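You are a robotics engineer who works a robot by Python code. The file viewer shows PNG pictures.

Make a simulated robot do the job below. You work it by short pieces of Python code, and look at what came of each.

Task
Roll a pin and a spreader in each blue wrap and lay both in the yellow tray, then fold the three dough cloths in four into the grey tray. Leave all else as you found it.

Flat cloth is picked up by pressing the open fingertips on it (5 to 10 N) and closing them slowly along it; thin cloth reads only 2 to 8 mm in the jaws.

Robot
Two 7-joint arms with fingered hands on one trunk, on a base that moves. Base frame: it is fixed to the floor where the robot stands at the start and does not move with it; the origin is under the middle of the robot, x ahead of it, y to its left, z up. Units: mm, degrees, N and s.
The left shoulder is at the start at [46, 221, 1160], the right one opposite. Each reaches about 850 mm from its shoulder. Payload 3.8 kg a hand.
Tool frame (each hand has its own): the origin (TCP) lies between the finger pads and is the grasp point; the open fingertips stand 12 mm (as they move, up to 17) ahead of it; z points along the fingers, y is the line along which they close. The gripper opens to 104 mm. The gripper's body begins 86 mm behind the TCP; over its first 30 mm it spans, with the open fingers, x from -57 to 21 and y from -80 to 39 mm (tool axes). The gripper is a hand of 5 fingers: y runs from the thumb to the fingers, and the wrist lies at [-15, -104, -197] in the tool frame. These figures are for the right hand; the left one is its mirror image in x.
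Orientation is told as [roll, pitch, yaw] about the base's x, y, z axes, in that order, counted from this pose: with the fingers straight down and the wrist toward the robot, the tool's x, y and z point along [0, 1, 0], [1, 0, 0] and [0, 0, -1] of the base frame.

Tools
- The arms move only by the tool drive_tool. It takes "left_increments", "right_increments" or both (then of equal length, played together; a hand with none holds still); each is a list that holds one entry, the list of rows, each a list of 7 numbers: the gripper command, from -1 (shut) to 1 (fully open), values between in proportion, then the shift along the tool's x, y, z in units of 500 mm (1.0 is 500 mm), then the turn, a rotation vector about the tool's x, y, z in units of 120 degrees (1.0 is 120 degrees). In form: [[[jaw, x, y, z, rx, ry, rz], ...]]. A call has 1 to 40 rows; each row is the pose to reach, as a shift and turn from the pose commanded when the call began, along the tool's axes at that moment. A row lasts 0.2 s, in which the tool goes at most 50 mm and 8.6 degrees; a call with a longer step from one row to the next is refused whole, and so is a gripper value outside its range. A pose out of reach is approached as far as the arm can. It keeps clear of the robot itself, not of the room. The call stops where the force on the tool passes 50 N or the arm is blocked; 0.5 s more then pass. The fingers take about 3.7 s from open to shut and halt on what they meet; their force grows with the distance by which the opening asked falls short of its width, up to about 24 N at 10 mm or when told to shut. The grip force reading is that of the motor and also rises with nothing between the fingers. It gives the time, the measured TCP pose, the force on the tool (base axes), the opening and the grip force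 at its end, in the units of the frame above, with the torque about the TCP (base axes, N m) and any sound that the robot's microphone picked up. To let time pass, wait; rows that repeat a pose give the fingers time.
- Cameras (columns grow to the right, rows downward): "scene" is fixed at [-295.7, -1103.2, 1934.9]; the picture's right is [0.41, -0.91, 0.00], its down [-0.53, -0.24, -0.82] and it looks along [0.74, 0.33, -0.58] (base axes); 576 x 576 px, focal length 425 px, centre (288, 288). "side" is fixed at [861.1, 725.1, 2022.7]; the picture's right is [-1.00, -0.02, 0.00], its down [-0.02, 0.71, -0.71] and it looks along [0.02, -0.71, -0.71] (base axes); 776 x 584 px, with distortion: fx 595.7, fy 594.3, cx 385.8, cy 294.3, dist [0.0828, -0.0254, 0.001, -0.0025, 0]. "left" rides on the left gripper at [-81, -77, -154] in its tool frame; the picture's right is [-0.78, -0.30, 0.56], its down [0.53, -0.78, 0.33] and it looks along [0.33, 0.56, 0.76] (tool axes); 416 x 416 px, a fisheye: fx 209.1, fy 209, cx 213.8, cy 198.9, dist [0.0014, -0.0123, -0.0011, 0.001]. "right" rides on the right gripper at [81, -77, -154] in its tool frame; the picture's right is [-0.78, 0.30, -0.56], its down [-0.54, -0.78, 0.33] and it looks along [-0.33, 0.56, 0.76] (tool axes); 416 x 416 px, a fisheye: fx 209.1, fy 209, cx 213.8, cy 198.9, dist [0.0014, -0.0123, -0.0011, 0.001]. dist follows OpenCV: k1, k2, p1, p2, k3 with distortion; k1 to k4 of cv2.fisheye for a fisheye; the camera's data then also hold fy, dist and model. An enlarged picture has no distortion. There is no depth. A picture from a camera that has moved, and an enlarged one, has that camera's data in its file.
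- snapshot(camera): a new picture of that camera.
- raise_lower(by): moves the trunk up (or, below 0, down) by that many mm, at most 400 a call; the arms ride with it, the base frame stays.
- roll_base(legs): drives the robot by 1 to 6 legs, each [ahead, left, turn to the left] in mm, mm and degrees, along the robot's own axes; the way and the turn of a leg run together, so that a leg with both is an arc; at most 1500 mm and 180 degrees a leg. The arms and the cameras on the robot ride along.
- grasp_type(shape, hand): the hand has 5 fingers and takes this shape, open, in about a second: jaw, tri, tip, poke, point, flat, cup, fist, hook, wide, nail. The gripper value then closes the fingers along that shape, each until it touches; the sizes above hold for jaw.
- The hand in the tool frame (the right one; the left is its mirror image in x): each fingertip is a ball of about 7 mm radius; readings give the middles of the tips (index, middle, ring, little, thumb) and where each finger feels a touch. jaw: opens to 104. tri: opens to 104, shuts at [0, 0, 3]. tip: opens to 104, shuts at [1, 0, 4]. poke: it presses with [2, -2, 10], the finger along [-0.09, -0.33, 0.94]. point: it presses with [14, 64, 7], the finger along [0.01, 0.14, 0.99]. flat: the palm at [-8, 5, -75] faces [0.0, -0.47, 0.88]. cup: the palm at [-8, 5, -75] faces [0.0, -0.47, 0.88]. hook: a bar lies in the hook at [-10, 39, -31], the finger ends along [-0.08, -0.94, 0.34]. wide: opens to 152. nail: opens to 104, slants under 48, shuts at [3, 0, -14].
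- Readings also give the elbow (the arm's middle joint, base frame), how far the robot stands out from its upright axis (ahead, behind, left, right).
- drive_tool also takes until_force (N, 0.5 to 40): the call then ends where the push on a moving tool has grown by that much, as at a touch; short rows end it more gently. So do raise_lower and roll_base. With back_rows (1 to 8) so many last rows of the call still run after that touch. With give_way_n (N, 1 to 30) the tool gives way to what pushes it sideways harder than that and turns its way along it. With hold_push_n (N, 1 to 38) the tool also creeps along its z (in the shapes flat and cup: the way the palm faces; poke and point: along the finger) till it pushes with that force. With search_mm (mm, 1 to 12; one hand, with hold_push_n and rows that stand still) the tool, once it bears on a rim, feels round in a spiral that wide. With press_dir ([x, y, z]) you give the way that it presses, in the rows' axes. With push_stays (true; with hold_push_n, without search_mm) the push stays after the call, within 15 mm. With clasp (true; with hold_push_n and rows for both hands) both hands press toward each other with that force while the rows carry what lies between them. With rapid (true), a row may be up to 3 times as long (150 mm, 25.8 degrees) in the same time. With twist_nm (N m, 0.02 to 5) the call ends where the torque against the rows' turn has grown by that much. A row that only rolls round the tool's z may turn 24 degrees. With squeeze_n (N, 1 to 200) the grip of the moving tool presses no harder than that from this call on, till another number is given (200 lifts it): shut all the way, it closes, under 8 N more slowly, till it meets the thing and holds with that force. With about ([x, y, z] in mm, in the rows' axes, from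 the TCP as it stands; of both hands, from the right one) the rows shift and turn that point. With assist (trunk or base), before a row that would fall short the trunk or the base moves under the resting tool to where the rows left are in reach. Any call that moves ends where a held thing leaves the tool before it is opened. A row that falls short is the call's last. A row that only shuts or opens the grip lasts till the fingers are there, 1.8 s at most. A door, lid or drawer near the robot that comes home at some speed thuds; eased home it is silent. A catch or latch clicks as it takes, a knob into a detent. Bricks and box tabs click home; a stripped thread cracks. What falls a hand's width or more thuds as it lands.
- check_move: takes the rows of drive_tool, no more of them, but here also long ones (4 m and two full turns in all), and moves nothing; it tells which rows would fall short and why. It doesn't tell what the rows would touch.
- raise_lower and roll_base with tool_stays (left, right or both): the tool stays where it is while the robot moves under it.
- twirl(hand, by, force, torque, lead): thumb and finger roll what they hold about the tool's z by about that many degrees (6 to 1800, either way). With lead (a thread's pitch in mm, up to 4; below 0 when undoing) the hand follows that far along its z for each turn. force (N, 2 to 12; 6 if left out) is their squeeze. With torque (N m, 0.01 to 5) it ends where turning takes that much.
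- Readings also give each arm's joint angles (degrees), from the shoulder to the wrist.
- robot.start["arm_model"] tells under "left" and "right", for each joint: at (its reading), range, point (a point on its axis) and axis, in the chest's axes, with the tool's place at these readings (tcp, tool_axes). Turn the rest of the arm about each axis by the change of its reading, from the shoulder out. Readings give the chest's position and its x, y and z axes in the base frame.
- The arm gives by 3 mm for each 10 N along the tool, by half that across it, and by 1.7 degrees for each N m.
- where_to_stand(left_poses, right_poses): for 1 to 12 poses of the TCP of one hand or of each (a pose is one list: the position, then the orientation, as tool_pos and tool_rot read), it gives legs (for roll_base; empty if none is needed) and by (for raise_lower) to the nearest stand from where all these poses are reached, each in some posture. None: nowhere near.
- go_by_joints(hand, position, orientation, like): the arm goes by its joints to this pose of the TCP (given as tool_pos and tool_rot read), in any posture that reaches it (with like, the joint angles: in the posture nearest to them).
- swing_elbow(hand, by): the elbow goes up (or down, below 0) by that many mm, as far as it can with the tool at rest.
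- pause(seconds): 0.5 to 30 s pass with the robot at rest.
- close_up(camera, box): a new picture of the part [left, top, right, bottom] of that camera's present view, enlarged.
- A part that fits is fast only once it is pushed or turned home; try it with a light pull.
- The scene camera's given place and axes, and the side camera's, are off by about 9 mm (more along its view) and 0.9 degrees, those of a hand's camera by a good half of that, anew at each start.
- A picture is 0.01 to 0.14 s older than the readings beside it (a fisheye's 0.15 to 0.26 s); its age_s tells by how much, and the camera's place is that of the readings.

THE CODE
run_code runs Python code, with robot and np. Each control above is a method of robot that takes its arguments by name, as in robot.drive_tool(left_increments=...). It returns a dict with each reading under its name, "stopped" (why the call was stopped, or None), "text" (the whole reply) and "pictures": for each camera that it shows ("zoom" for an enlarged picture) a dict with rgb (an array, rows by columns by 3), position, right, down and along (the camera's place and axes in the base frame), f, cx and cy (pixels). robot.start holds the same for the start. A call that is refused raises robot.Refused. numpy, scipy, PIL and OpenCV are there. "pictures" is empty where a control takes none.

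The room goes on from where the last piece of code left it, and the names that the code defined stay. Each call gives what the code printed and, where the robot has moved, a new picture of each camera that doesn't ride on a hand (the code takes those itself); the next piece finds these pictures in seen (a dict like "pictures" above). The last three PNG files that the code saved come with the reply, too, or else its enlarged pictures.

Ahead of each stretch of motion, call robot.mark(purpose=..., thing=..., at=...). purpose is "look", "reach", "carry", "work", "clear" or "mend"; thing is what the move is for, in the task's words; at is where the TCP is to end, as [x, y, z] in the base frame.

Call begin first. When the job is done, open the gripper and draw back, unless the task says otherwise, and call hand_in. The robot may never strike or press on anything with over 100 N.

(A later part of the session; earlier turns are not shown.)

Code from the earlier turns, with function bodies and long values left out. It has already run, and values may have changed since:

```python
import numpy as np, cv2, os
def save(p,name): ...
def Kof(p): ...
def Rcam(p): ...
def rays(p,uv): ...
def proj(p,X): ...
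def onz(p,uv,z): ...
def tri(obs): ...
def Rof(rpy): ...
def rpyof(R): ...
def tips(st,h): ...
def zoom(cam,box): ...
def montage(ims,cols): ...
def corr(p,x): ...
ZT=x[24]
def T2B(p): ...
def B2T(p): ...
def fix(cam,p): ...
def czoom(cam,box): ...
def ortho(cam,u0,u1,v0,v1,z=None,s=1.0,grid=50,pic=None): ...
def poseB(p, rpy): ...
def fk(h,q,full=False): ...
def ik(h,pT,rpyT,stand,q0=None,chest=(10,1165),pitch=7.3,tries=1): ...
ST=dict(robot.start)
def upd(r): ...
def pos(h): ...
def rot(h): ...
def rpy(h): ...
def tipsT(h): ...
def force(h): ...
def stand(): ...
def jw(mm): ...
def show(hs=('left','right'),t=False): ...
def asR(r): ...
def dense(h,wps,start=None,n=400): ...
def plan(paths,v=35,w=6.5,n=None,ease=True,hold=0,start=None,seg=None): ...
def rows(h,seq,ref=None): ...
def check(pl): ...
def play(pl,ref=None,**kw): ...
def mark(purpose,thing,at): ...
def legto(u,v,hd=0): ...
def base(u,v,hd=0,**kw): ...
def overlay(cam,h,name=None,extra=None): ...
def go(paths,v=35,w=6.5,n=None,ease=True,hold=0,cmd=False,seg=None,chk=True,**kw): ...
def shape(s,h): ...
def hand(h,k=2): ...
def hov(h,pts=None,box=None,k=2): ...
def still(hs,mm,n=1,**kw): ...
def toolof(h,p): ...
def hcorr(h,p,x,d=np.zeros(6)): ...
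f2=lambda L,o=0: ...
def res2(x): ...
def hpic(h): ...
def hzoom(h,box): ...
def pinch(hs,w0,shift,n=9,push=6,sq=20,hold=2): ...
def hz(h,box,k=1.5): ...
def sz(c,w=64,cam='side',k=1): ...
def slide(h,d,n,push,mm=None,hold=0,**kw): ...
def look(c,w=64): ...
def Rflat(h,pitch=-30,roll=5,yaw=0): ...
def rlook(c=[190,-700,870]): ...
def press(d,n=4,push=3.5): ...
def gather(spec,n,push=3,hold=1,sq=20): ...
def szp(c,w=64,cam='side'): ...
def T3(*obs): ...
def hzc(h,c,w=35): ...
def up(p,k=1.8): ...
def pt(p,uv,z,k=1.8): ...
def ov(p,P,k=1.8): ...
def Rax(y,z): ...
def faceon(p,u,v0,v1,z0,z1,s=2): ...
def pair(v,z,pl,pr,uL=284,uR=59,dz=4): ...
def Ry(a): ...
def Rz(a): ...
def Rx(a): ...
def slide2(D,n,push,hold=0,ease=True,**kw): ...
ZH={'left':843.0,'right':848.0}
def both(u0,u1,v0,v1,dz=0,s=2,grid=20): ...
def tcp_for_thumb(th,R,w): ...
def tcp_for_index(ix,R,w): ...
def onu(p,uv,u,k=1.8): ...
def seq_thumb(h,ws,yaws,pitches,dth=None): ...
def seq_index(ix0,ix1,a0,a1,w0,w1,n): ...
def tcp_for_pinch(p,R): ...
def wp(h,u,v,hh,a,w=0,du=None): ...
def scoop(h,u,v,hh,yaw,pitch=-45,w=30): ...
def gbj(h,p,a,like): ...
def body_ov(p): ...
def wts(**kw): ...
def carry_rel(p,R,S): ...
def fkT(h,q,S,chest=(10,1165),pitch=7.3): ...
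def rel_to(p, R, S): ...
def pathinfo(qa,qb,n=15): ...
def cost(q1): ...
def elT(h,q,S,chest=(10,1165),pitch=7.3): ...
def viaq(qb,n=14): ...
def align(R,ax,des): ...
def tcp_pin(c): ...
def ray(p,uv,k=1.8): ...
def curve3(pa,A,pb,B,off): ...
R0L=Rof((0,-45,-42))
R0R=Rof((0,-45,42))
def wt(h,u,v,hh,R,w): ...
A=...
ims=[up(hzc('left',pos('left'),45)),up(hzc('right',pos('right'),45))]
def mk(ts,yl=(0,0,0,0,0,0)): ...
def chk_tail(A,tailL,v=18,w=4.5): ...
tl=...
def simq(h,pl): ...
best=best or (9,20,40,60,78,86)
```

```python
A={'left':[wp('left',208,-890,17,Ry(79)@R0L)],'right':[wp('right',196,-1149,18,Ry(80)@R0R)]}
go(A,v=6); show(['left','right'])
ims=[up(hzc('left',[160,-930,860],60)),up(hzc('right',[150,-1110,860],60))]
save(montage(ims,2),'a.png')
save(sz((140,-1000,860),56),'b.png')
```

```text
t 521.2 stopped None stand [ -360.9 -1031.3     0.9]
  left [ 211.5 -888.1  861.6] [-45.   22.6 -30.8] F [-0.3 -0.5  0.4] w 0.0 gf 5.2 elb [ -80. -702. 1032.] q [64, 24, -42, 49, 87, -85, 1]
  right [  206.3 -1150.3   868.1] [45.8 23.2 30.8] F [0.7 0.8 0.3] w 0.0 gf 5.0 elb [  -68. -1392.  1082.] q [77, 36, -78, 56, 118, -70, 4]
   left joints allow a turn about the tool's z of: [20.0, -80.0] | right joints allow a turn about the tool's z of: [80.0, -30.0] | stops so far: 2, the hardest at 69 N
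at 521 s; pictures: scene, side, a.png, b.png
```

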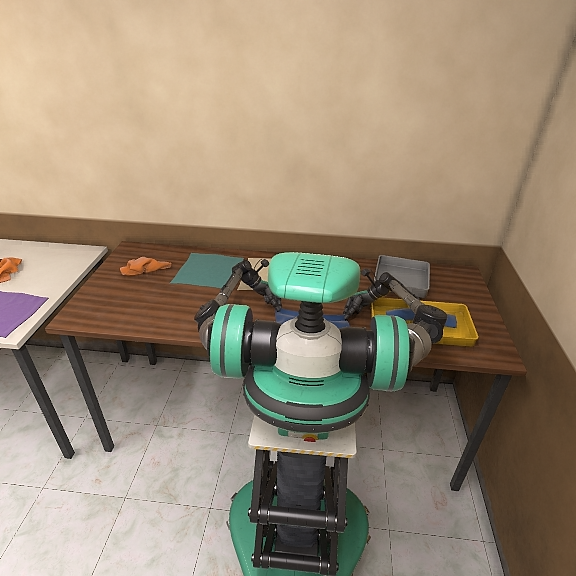

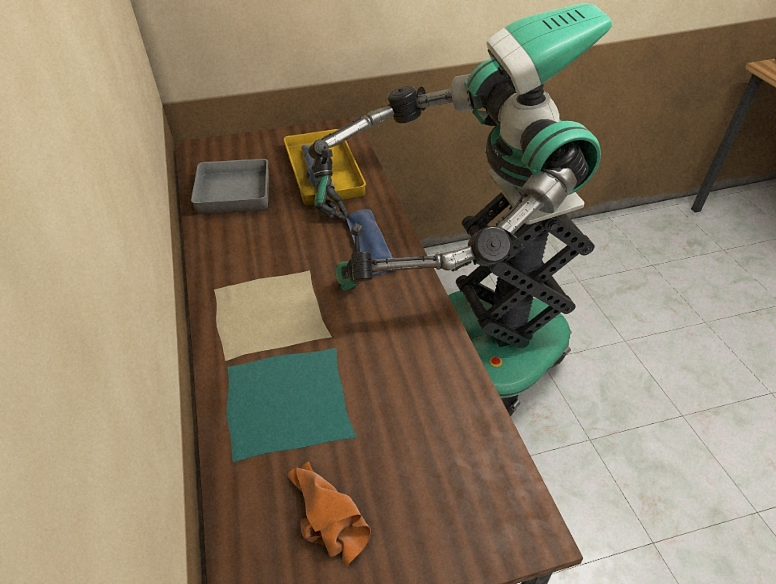

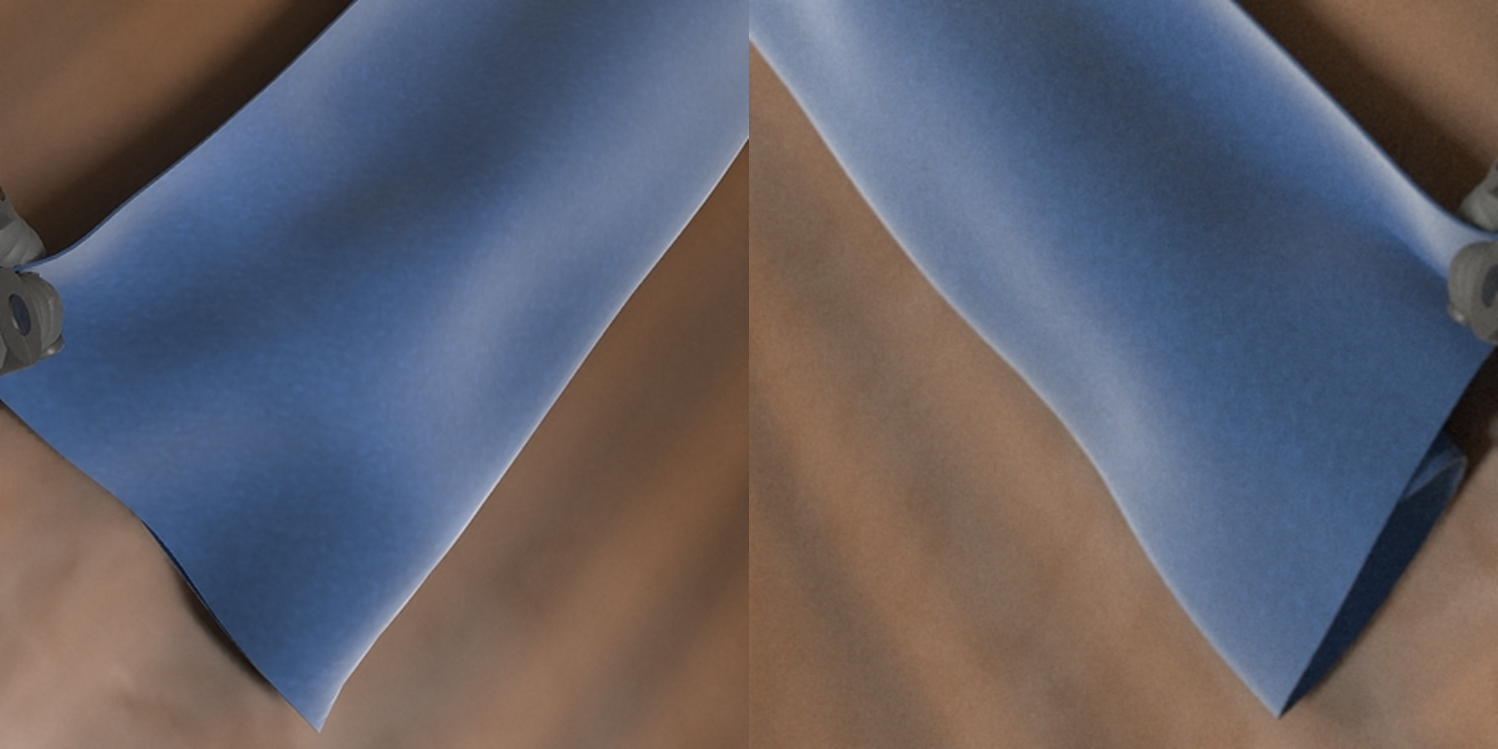

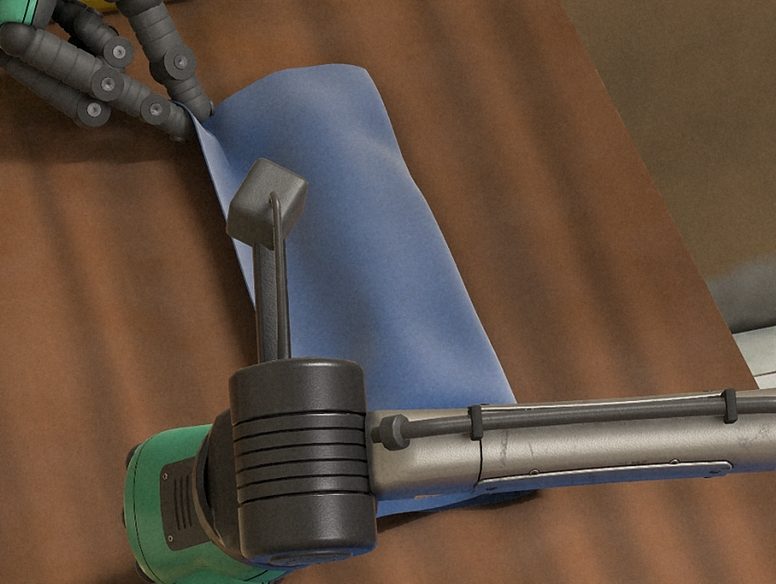

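```python
mark('clear','blue wrap B (second turn)',(222,-830,915))
go({'left':[wp('left',210,-889,17,Ry(78)@R0L,16)],'right':[wp('right',198,-1150,18,Ry(80)@R0R,16)]},n=4,ease=False)
go({'left':[wp('left',223,-868,26,Ry(70)@R0L,20),wp('left',222,-835,65,(-25,5,-35),30),wp('left',200,-820,110,(-5,-10,-40),40)],
    'right':[wp('right',213,-1168,28,Ry(74)@R0R,22),wp('right',200,-1150,75,(25,15,18),45),((148,-1030,925),(0,2,-2),74)]},v=22,w=6.5)
shape('jaw','right'); show(['left','right'])
save(montage(both(60,260,-1210,-840,dz=4,s=2.6,grid=20),1),'a.png')
save(montage([up(hzc('left',[150,-900,860],45)),sz((140,-930,860),40)],2),'b.png')
```

```text
t 526.4 stopped None stand [ -360.9 -1031.3     0.9]
  left [ 200.5 -820.3  956.6] [ -5.4 -10.  -39.9] F [-0.2 -0.2  0.1] w 40.7 gf 0.0 elb [-175. -584. 1038.] q [50, 52, -33, 99, 80, -64, -12]
  right [  147.8 -1029.1   924.8] [-0.2  2.2 -2.2] F [ 0.7 -0.2  0.1] w 93.5 gf 0.0 elb [  -37. -1355.  1167.] q [99, 28, -98, 106, 54, -80, 87]
   stops so far: 2, the hardest at 69 N
at 528 s; pictures: scene, side, a.png, b.png
```

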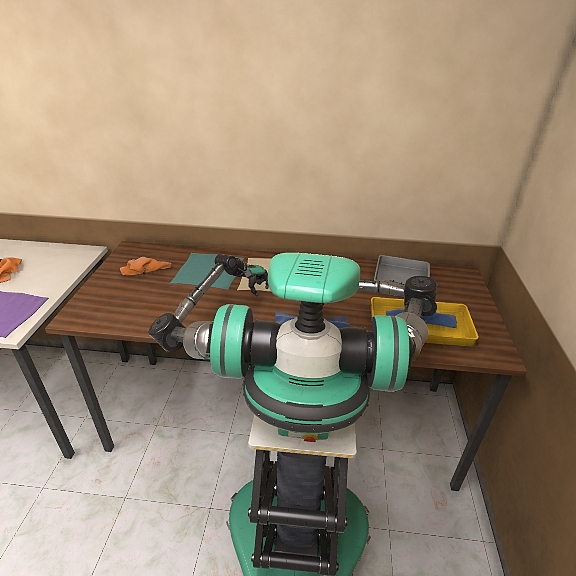

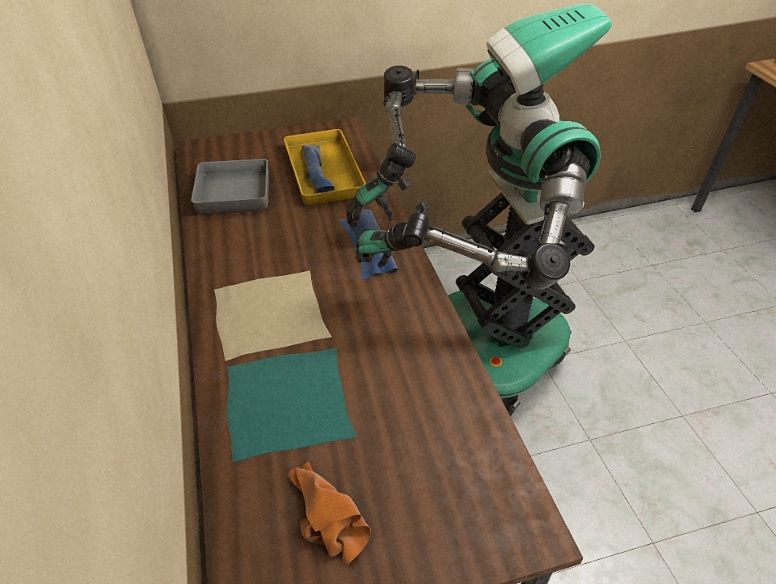

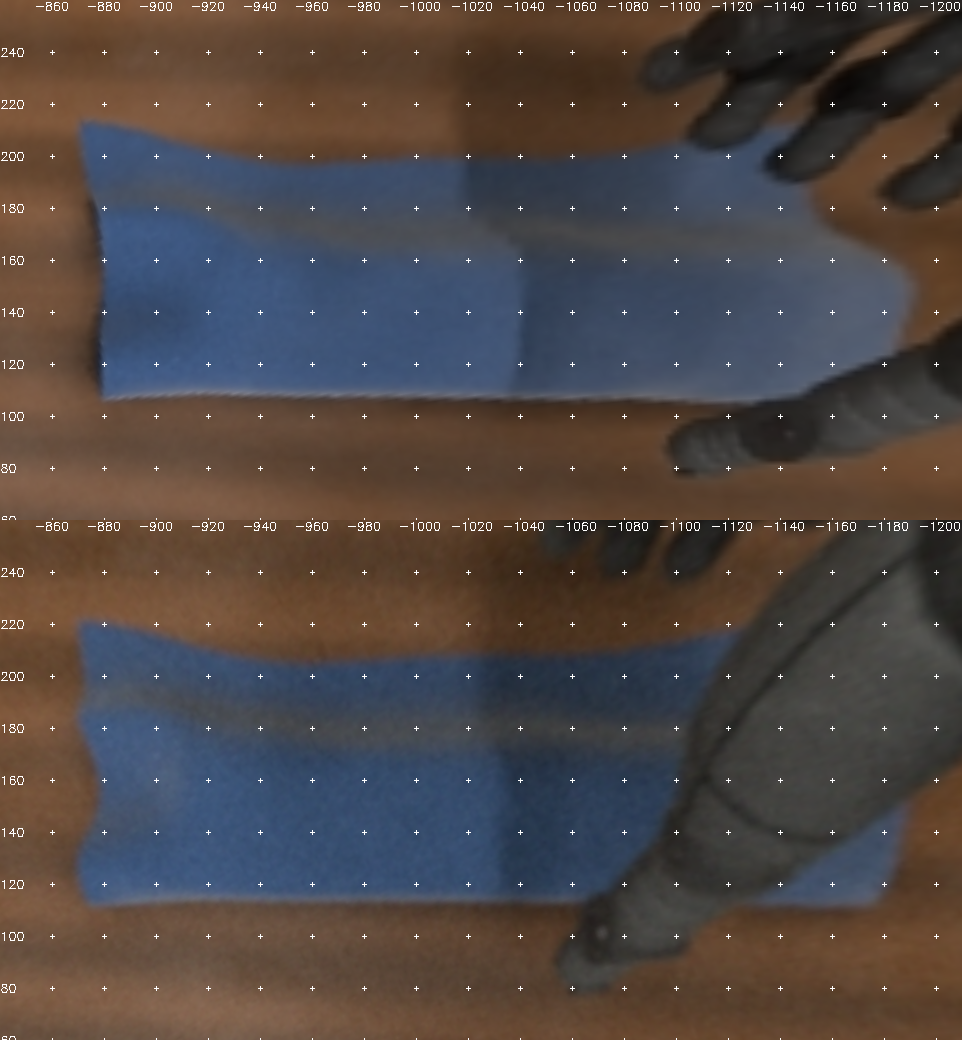

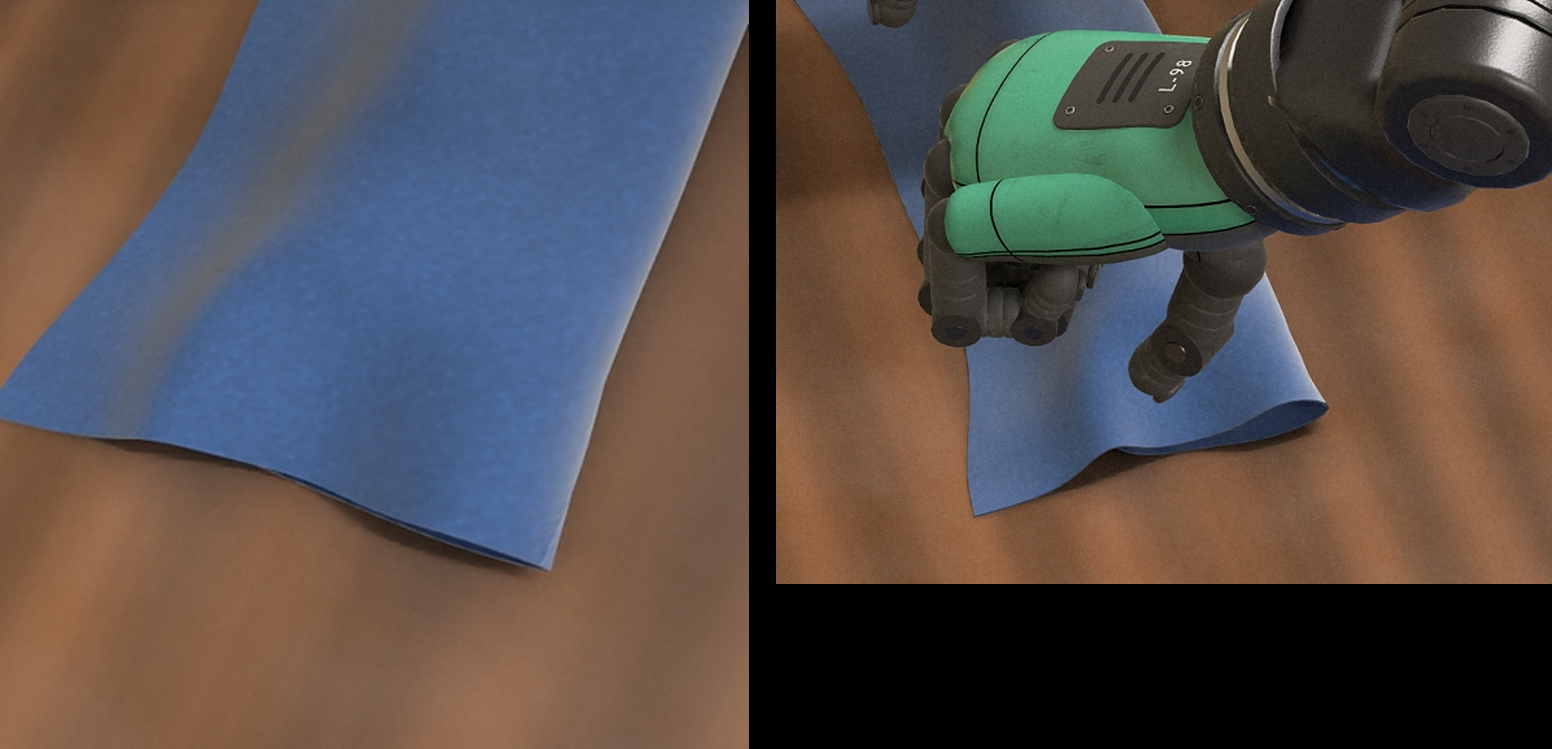

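```python
mark('reach','wrap roll B',(145,-1022,862))
go({'right':[((145,-1023,895),(0,1,0),78),((145,-1022,874),(0,0,0),76)]},v=12)
go({'right':[((145,-1022,859),(0,-1,0),76)]},n=4,ease=False,until_force=2); show(['right']); print(tipsT('right').round(0))
save(montage([up(hzc('right',[148,-1020,862],65)),up(hzc('left',[148,-1020,862],35))],2),'a.png')
```

```text
t 531.2 stopped stopped in row 4 (right hand): the force on the tool changed by as much as was asked; the commanded pose now lies on the row's line, as far along as the tool got stand [ -360.9 -1031.4     0.9]
  right [  145.  -1021.6   860.9] [ 0.1 -1.4 -0.1] F [ 0.5 -0.4  1.6] w 78.3 gf 0.1 elb [  -36. -1348.  1139.] q [94, 26, -104, 106, 43, -74, 93]
   right joints allow a turn about the tool's z of: [110.0, -210.0] | stops so far: 2, the hardest at 69 N | stopped in row 4 (right hand): the force on the tool changed by as much as was asked; the commanded pose now lies on the row's line, as far along as the tool got
[[  191. -1015.   858.]
 [  190. -1033.   858.]
 [  192. -1048.   862.]
 [  188. -1063.   875.]
 [  100. -1022.   856.]]
at 531 s; pictures: scene, side, a.png
```

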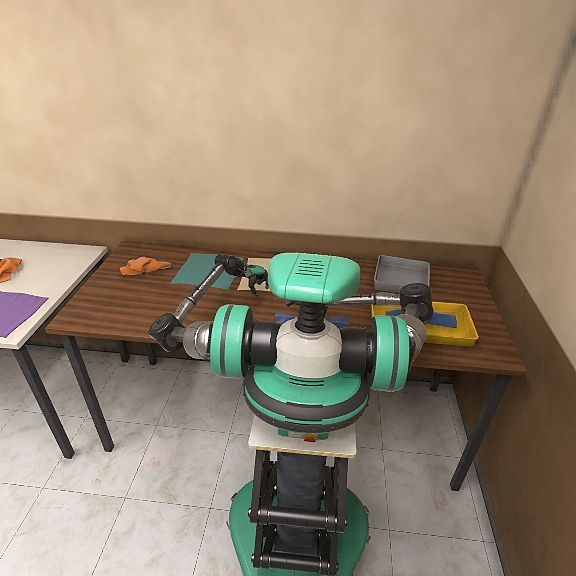

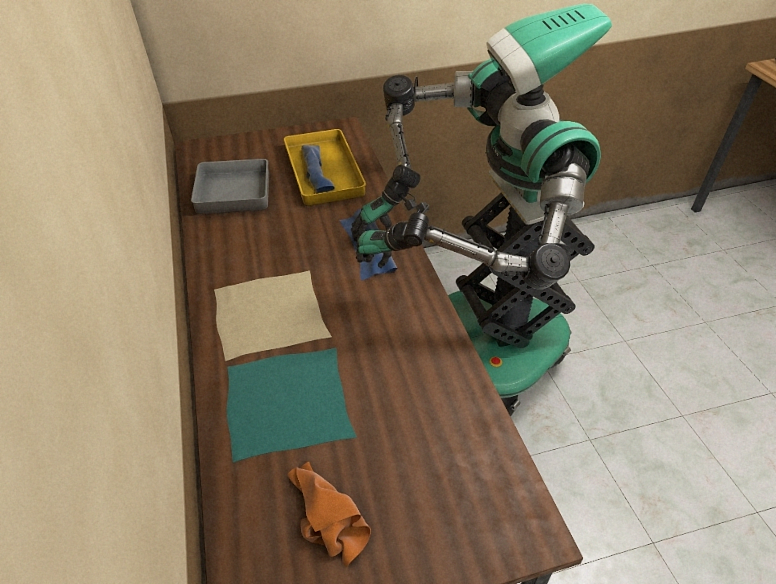

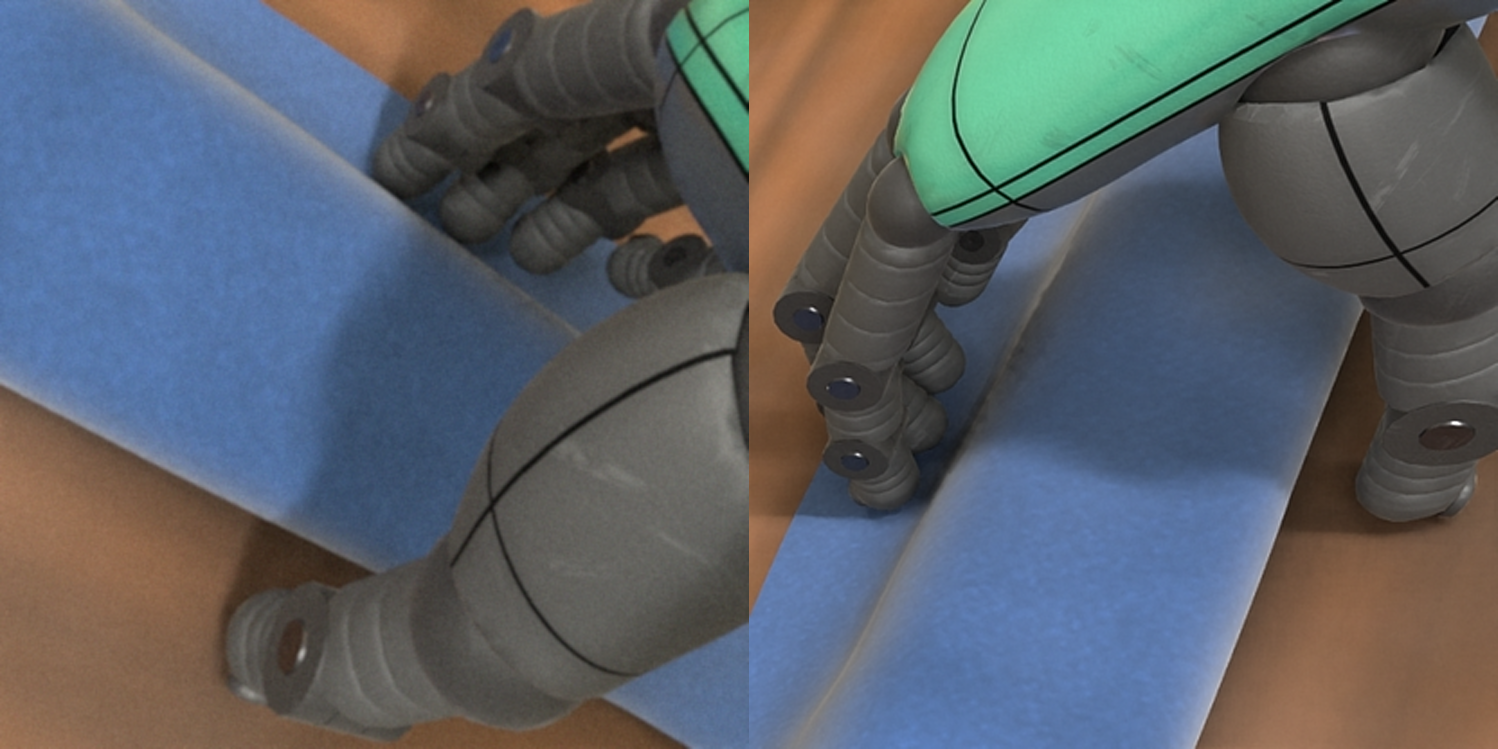

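```python
go({'right':[((146,-1022,862.3),(0,-1,0),46)]},n=7,ease=False,squeeze_n=8); show(['right'])
ims=[up(hzc('right',[148,-1020,862],65),1.4),up(hzc('left',[148,-1000,862],45),1.4)]
go({'right':[((150,-1022,862.7),(0,-1,0),16)]},n=8,ease=False,hold=2,squeeze_n=8); show(['right']); print(tipsT('right').round(0))
ims+=[up(hzc('right',[148,-1020,862],65),1.4),up(hzc('left',[148,-1000,862],45),1.4)]
save(montage(ims,2),'a.png')
```

```text
t 534.0 stopped None stand [ -361.  -1031.4     0.9]
  right [  145.9 -1022.2   862.5] [-0.  -0.8 -0.1] F [ 0.5 -0.1  0.4] w 40.5 gf 2.4 elb [  -36. -1348.  1140.] q [94, 26, -104, 106, 44, -74, 92]
   right joints allow a turn about the tool's z of: [120.0, -210.0] | stops so far: 2, the hardest at 69 N
t 537.7 stopped None stand [ -360.9 -1031.3     0.9]
  right [  150.2 -1022.5   862.4] [ 0.1 -0.9 -0.1] F [ 0.8 -0.   1.2] w 25.3 gf 8.0 elb [  -36. -1348.  1140.] q [94, 26, -104, 105, 44, -74, 92]
   left_mean force: [-0.06, -0.2, 0.08] | right_mean force: [0.84, 0.27, 1.01] | right joints allow a turn about the tool's z of: [120.0, -180.0] | stops so far: 2, the hardest at 69 N
[[  170. -1017.   859.]
 [  170. -1034.   860.]
 [  167. -1050.   862.]
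 [  167. -1065.   874.]
 [  132. -1022.   860.]]
at 538 s; pictures: scene, side, a.png
```

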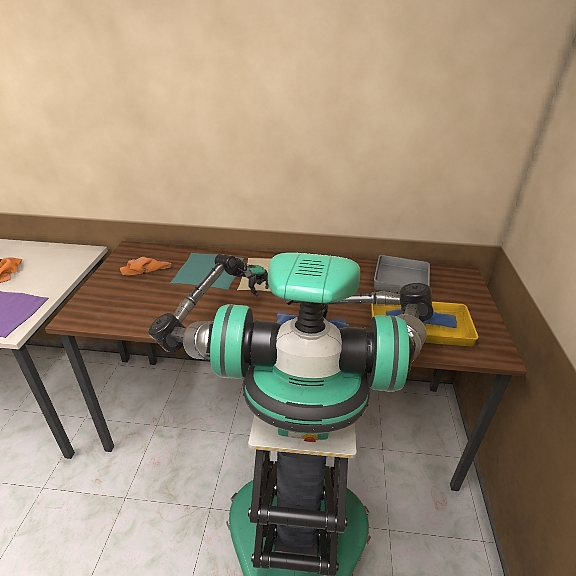

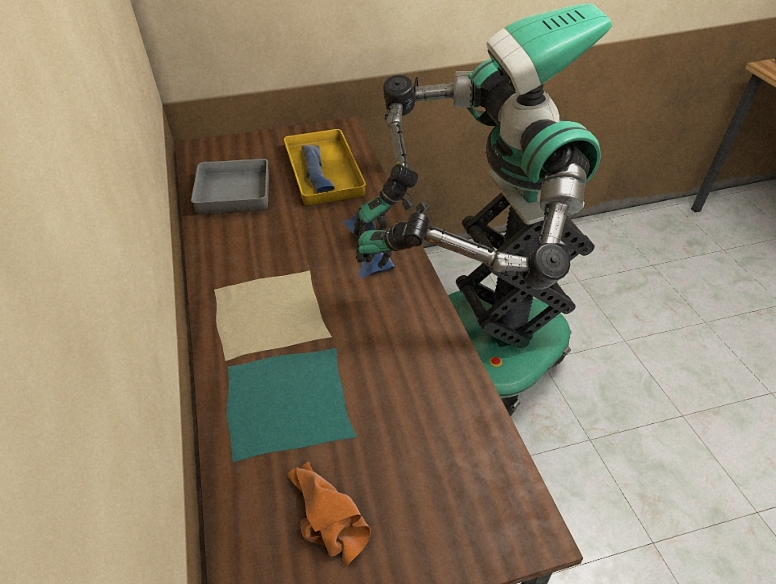

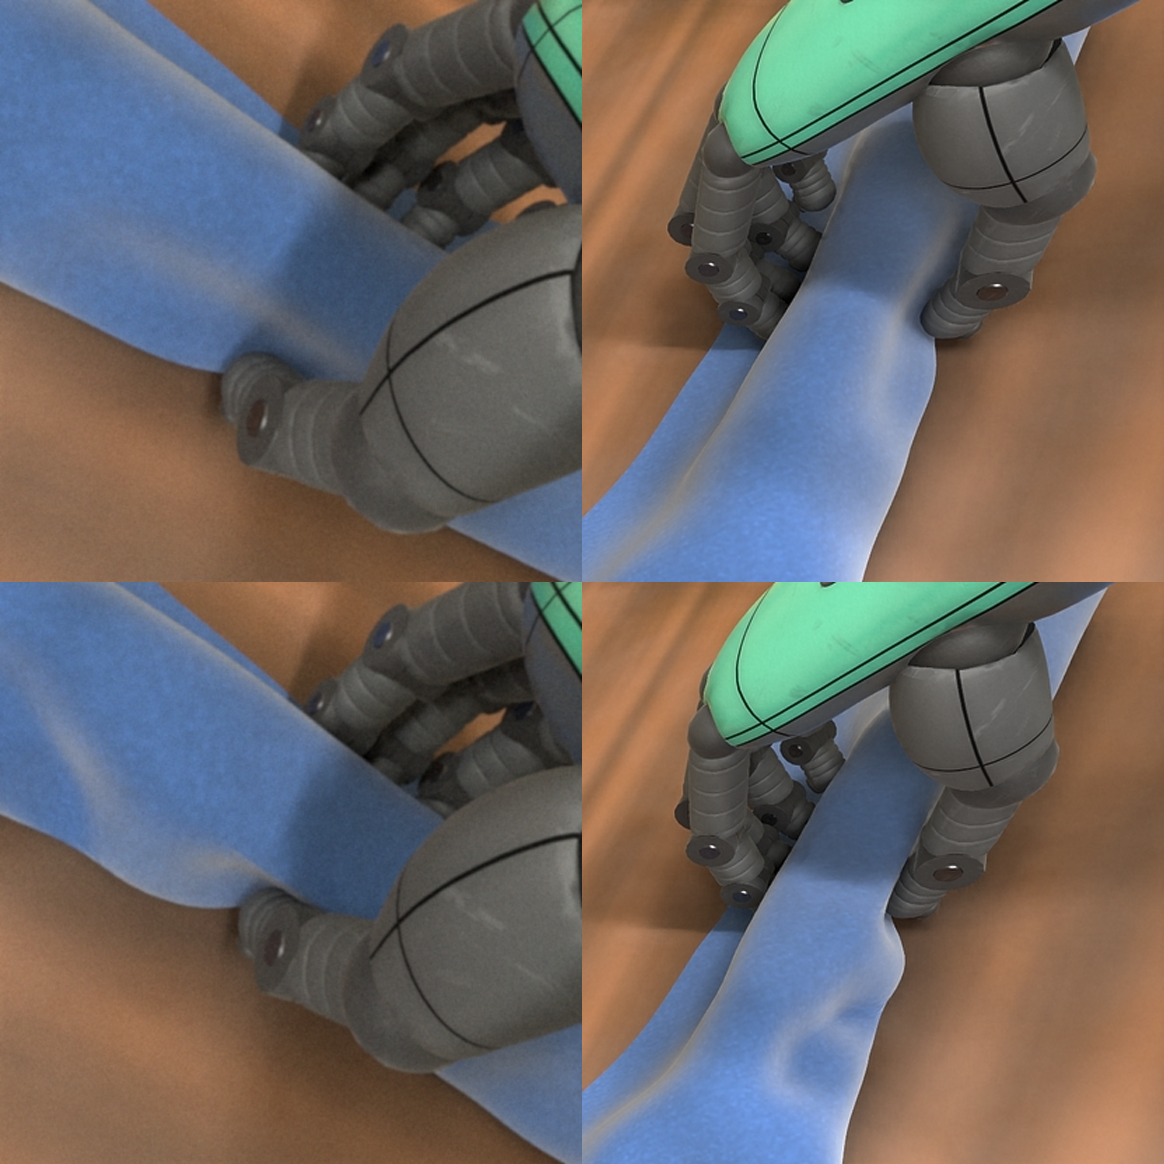

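```python
mark('carry','wrap roll B',(160,-1450,870))
go({'right':[((150,-1022.5,875),(0,-1,0),10),((150,-1022.5,902),(0,0,0),10)]},v=6,squeeze_n=8); show(['right']); print(tipsT('right').round(0))
save(montage([up(hzc('right',[150,-990,895],80),1.6),up(hzc('left',[150,-980,890],60),1.6)],2),'a.png')
save(sz((150,-1000,890),56),'b.png')
save(ortho('side',40,360,-1720,-1220,z=ZT+4,s=2,grid=20),'c.png')
```

```text
t 540.5 stopped None stand [ -360.9 -1031.4     0.9]
  right [  150.2 -1022.6   902. ] [ 0.  -0.3  0.4] F [ 0.5 -0.1 -0.8] w 23.8 gf 8.2 elb [  -36. -1353.  1155.] q [97, 27, -100, 106, 49, -76, 88]
   right joints allow a turn about the tool's z of: [120.0, -180.0] | stops so far: 2, the hardest at 69 N
[[  169. -1018.   898.]
 [  168. -1033.   898.]
 [  167. -1051.   901.]
 [  166. -1065.   914.]
 [  132. -1022.   899.]]
at 541 s; pictures: scene, side, a.png, b.png, c.png
```

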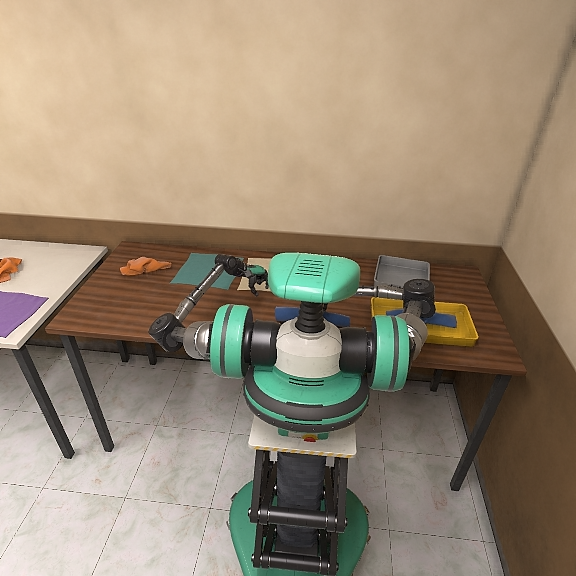

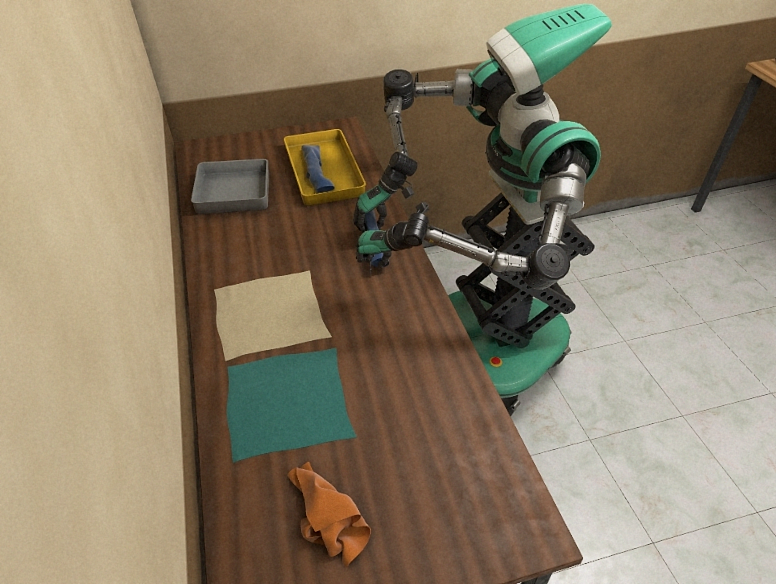

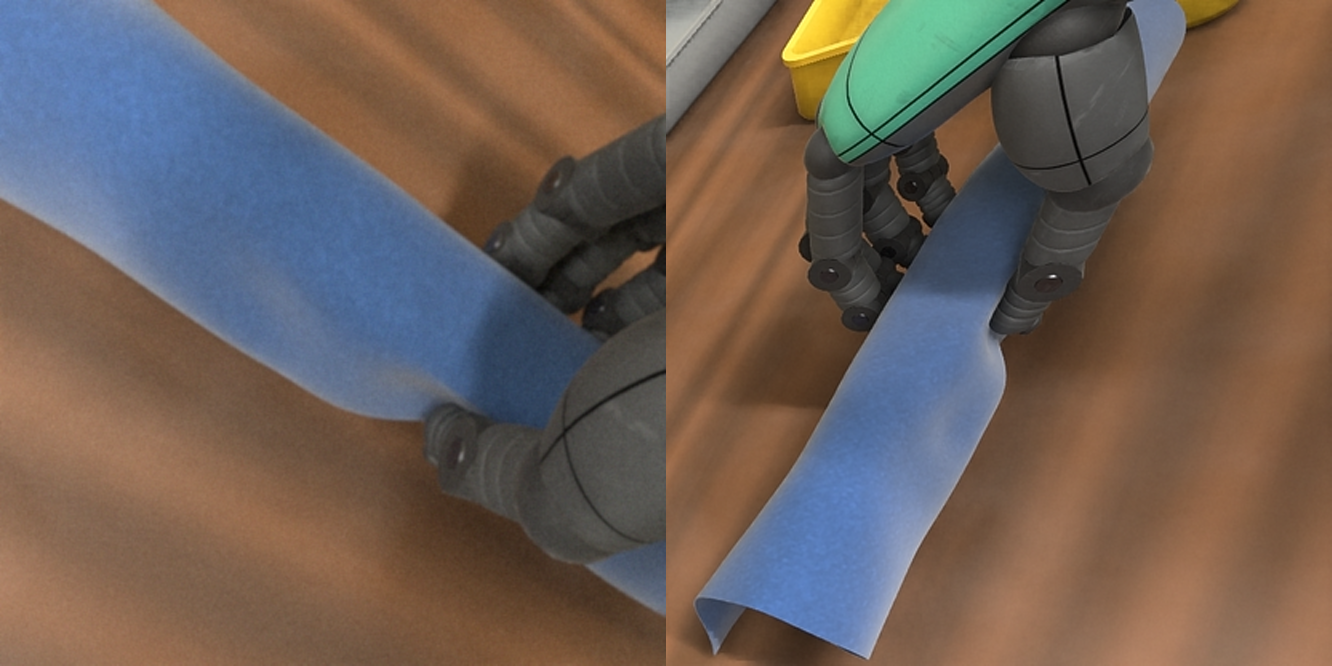

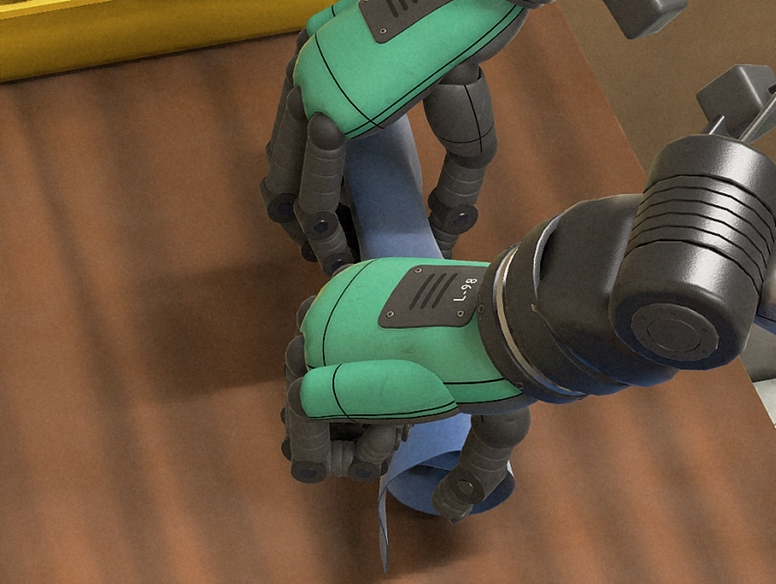

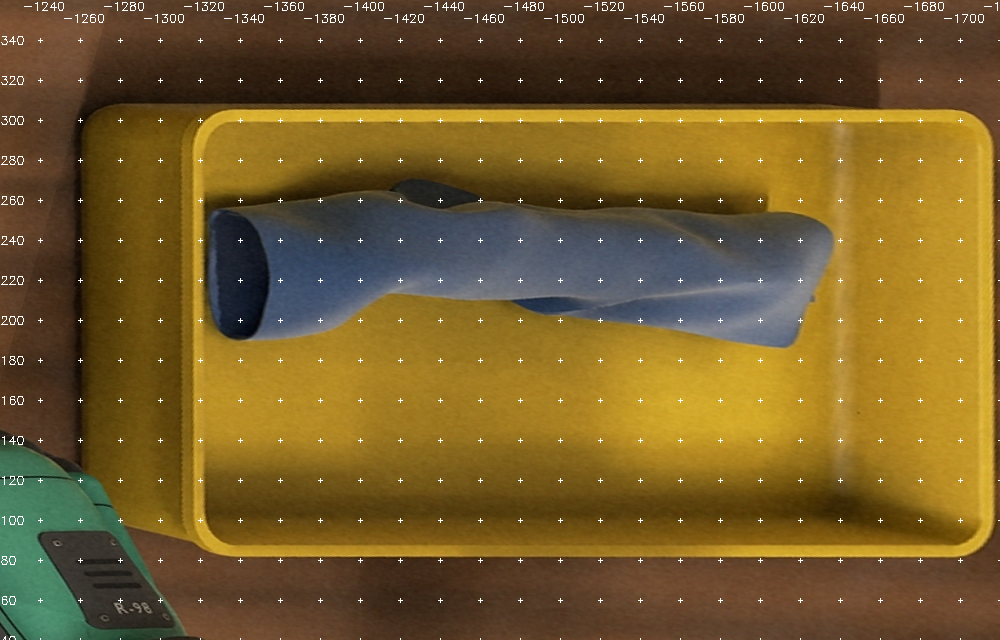

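```python
go({'right':[((150,-1060,935),(0,2,0),10),((148,-1250,955),(0,8,0),10),((142,-1420,950),(0,16,0),10),((141,-1448,925),(0,22,0),10)]},v=26,squeeze_n=8); show(['right']); print(tipsT('right').round(0))
P=hpic('right')
save(montage([ortho('right',60,340,-1680,-1240,z=z,s=2,grid=20,pic=P) for z in (852,887,935)],2),'a.png')
save(sz((150,-1420,900),56),'b.png')
```

```text
t 545.7 stopped None stand [ -360.9 -1031.3     0.9]
  right [  139.5 -1448.    925.5] [ 0.2 22.1 -0.3] F [ 0.8 -0.  -0.8] w 23.8 gf 8.4 elb [ -207. -1525.  1164.] q [100, 76, -96, 91, 86, -73, 17]
   right joints allow a turn about the tool's z of: [130.0, -90.0] | stops so far: 2, the hardest at 69 N
[[  156. -1443.   915.]
 [  155. -1459.   915.]
 [  154. -1477.   918.]
 [  159. -1491.   931.]
 [  121. -1447.   930.]]
at 547 s; pictures: scene, side, a.png, b.png
```

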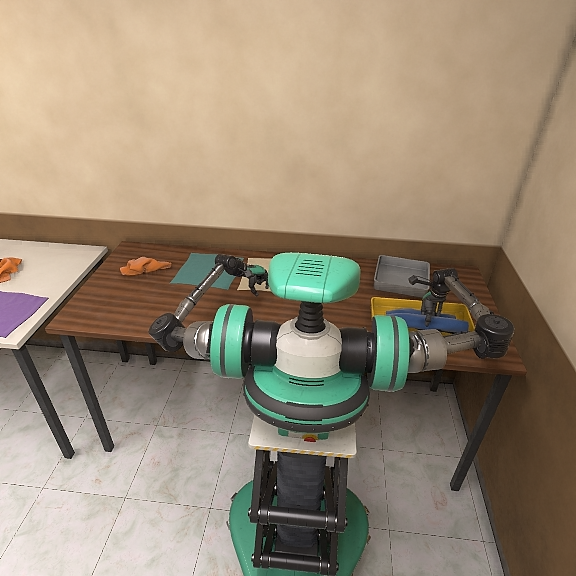

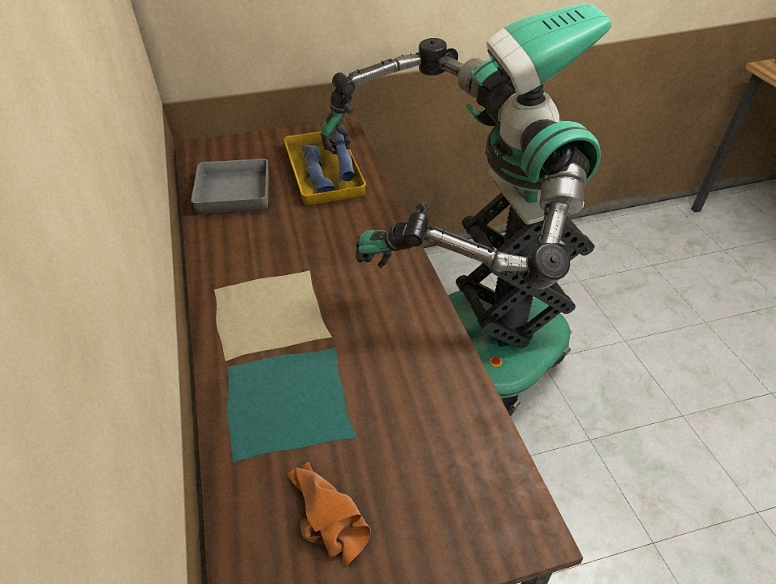

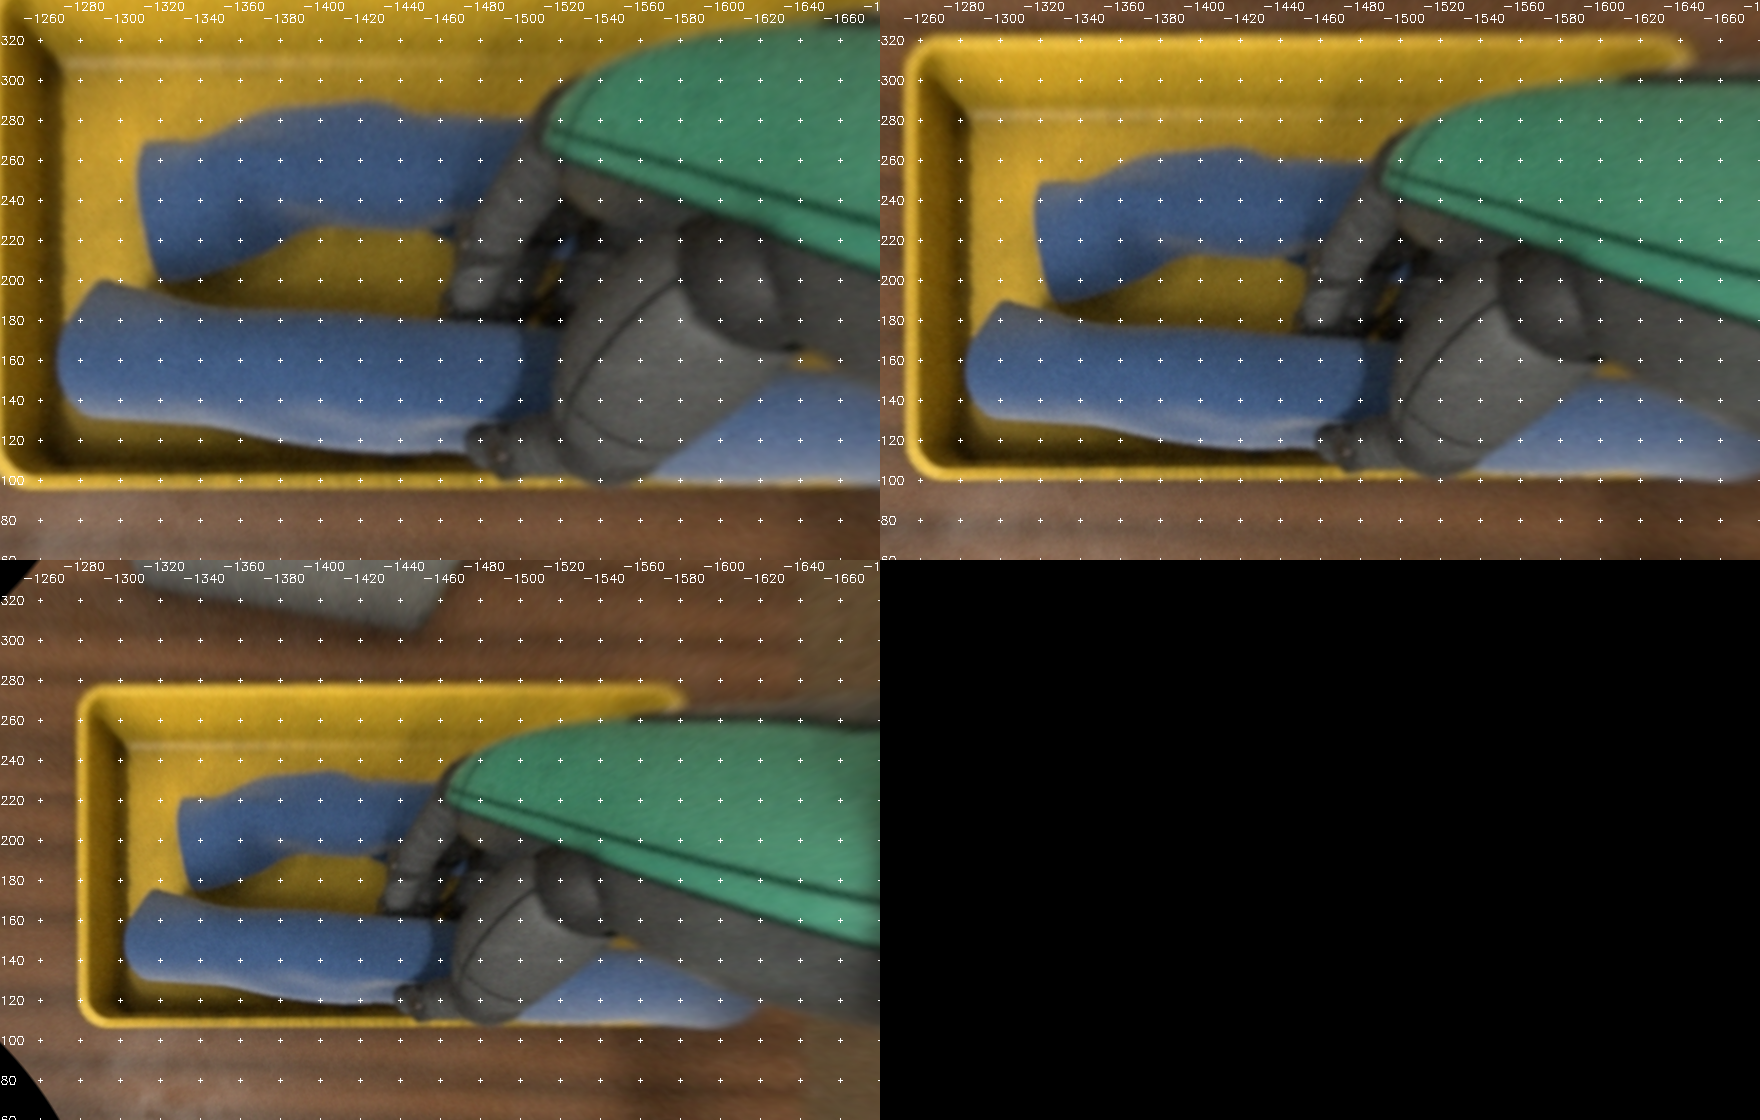

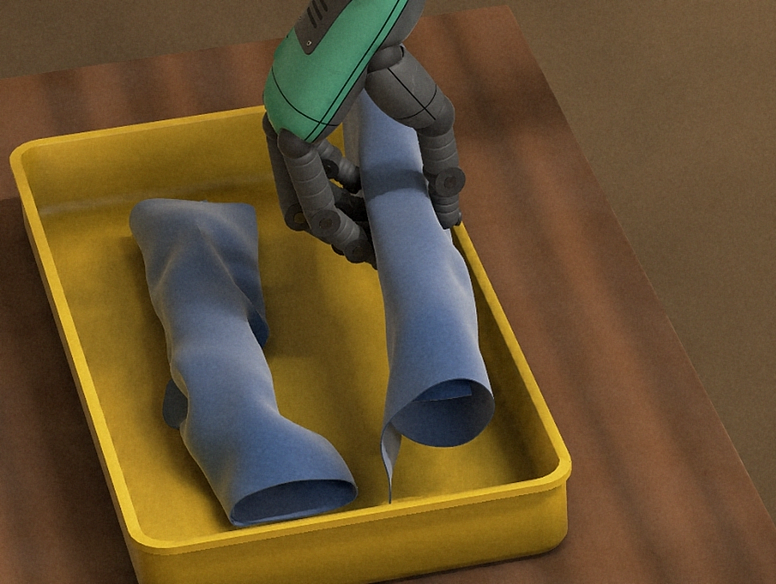

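```python
go({'right':[((142,-1449,907),(0,24,4.5),10),((145,-1449,895),(0,24,4.5),10),((157,-1449,883),(0,17,4.5),10),((167,-1449,873),(0,9,4.5),10)]},v=9); show(['right'])
ims=[sz([170,-1350,870],36),up(hzc('right',[160,-1370,870],70),1.4)]
save(montage(ims,2),'a.png')
```

```text
t 553.1 stopped None stand [ -360.9 -1031.3     0.9]
  right [  166.5 -1449.    873.3] [-0.3  9.2  4.5] F [ 0.4 -0.1  0.5] w 23.1 gf 7.9 elb [ -220. -1529.  1151.] q [92, 78, -96, 93, 81, -52, 14]
   right joints allow a turn about the tool's z of: [160.0, -90.0] | stops so far: 2, the hardest at 69 N
at 553 s; pictures: scene, side, a.png
```

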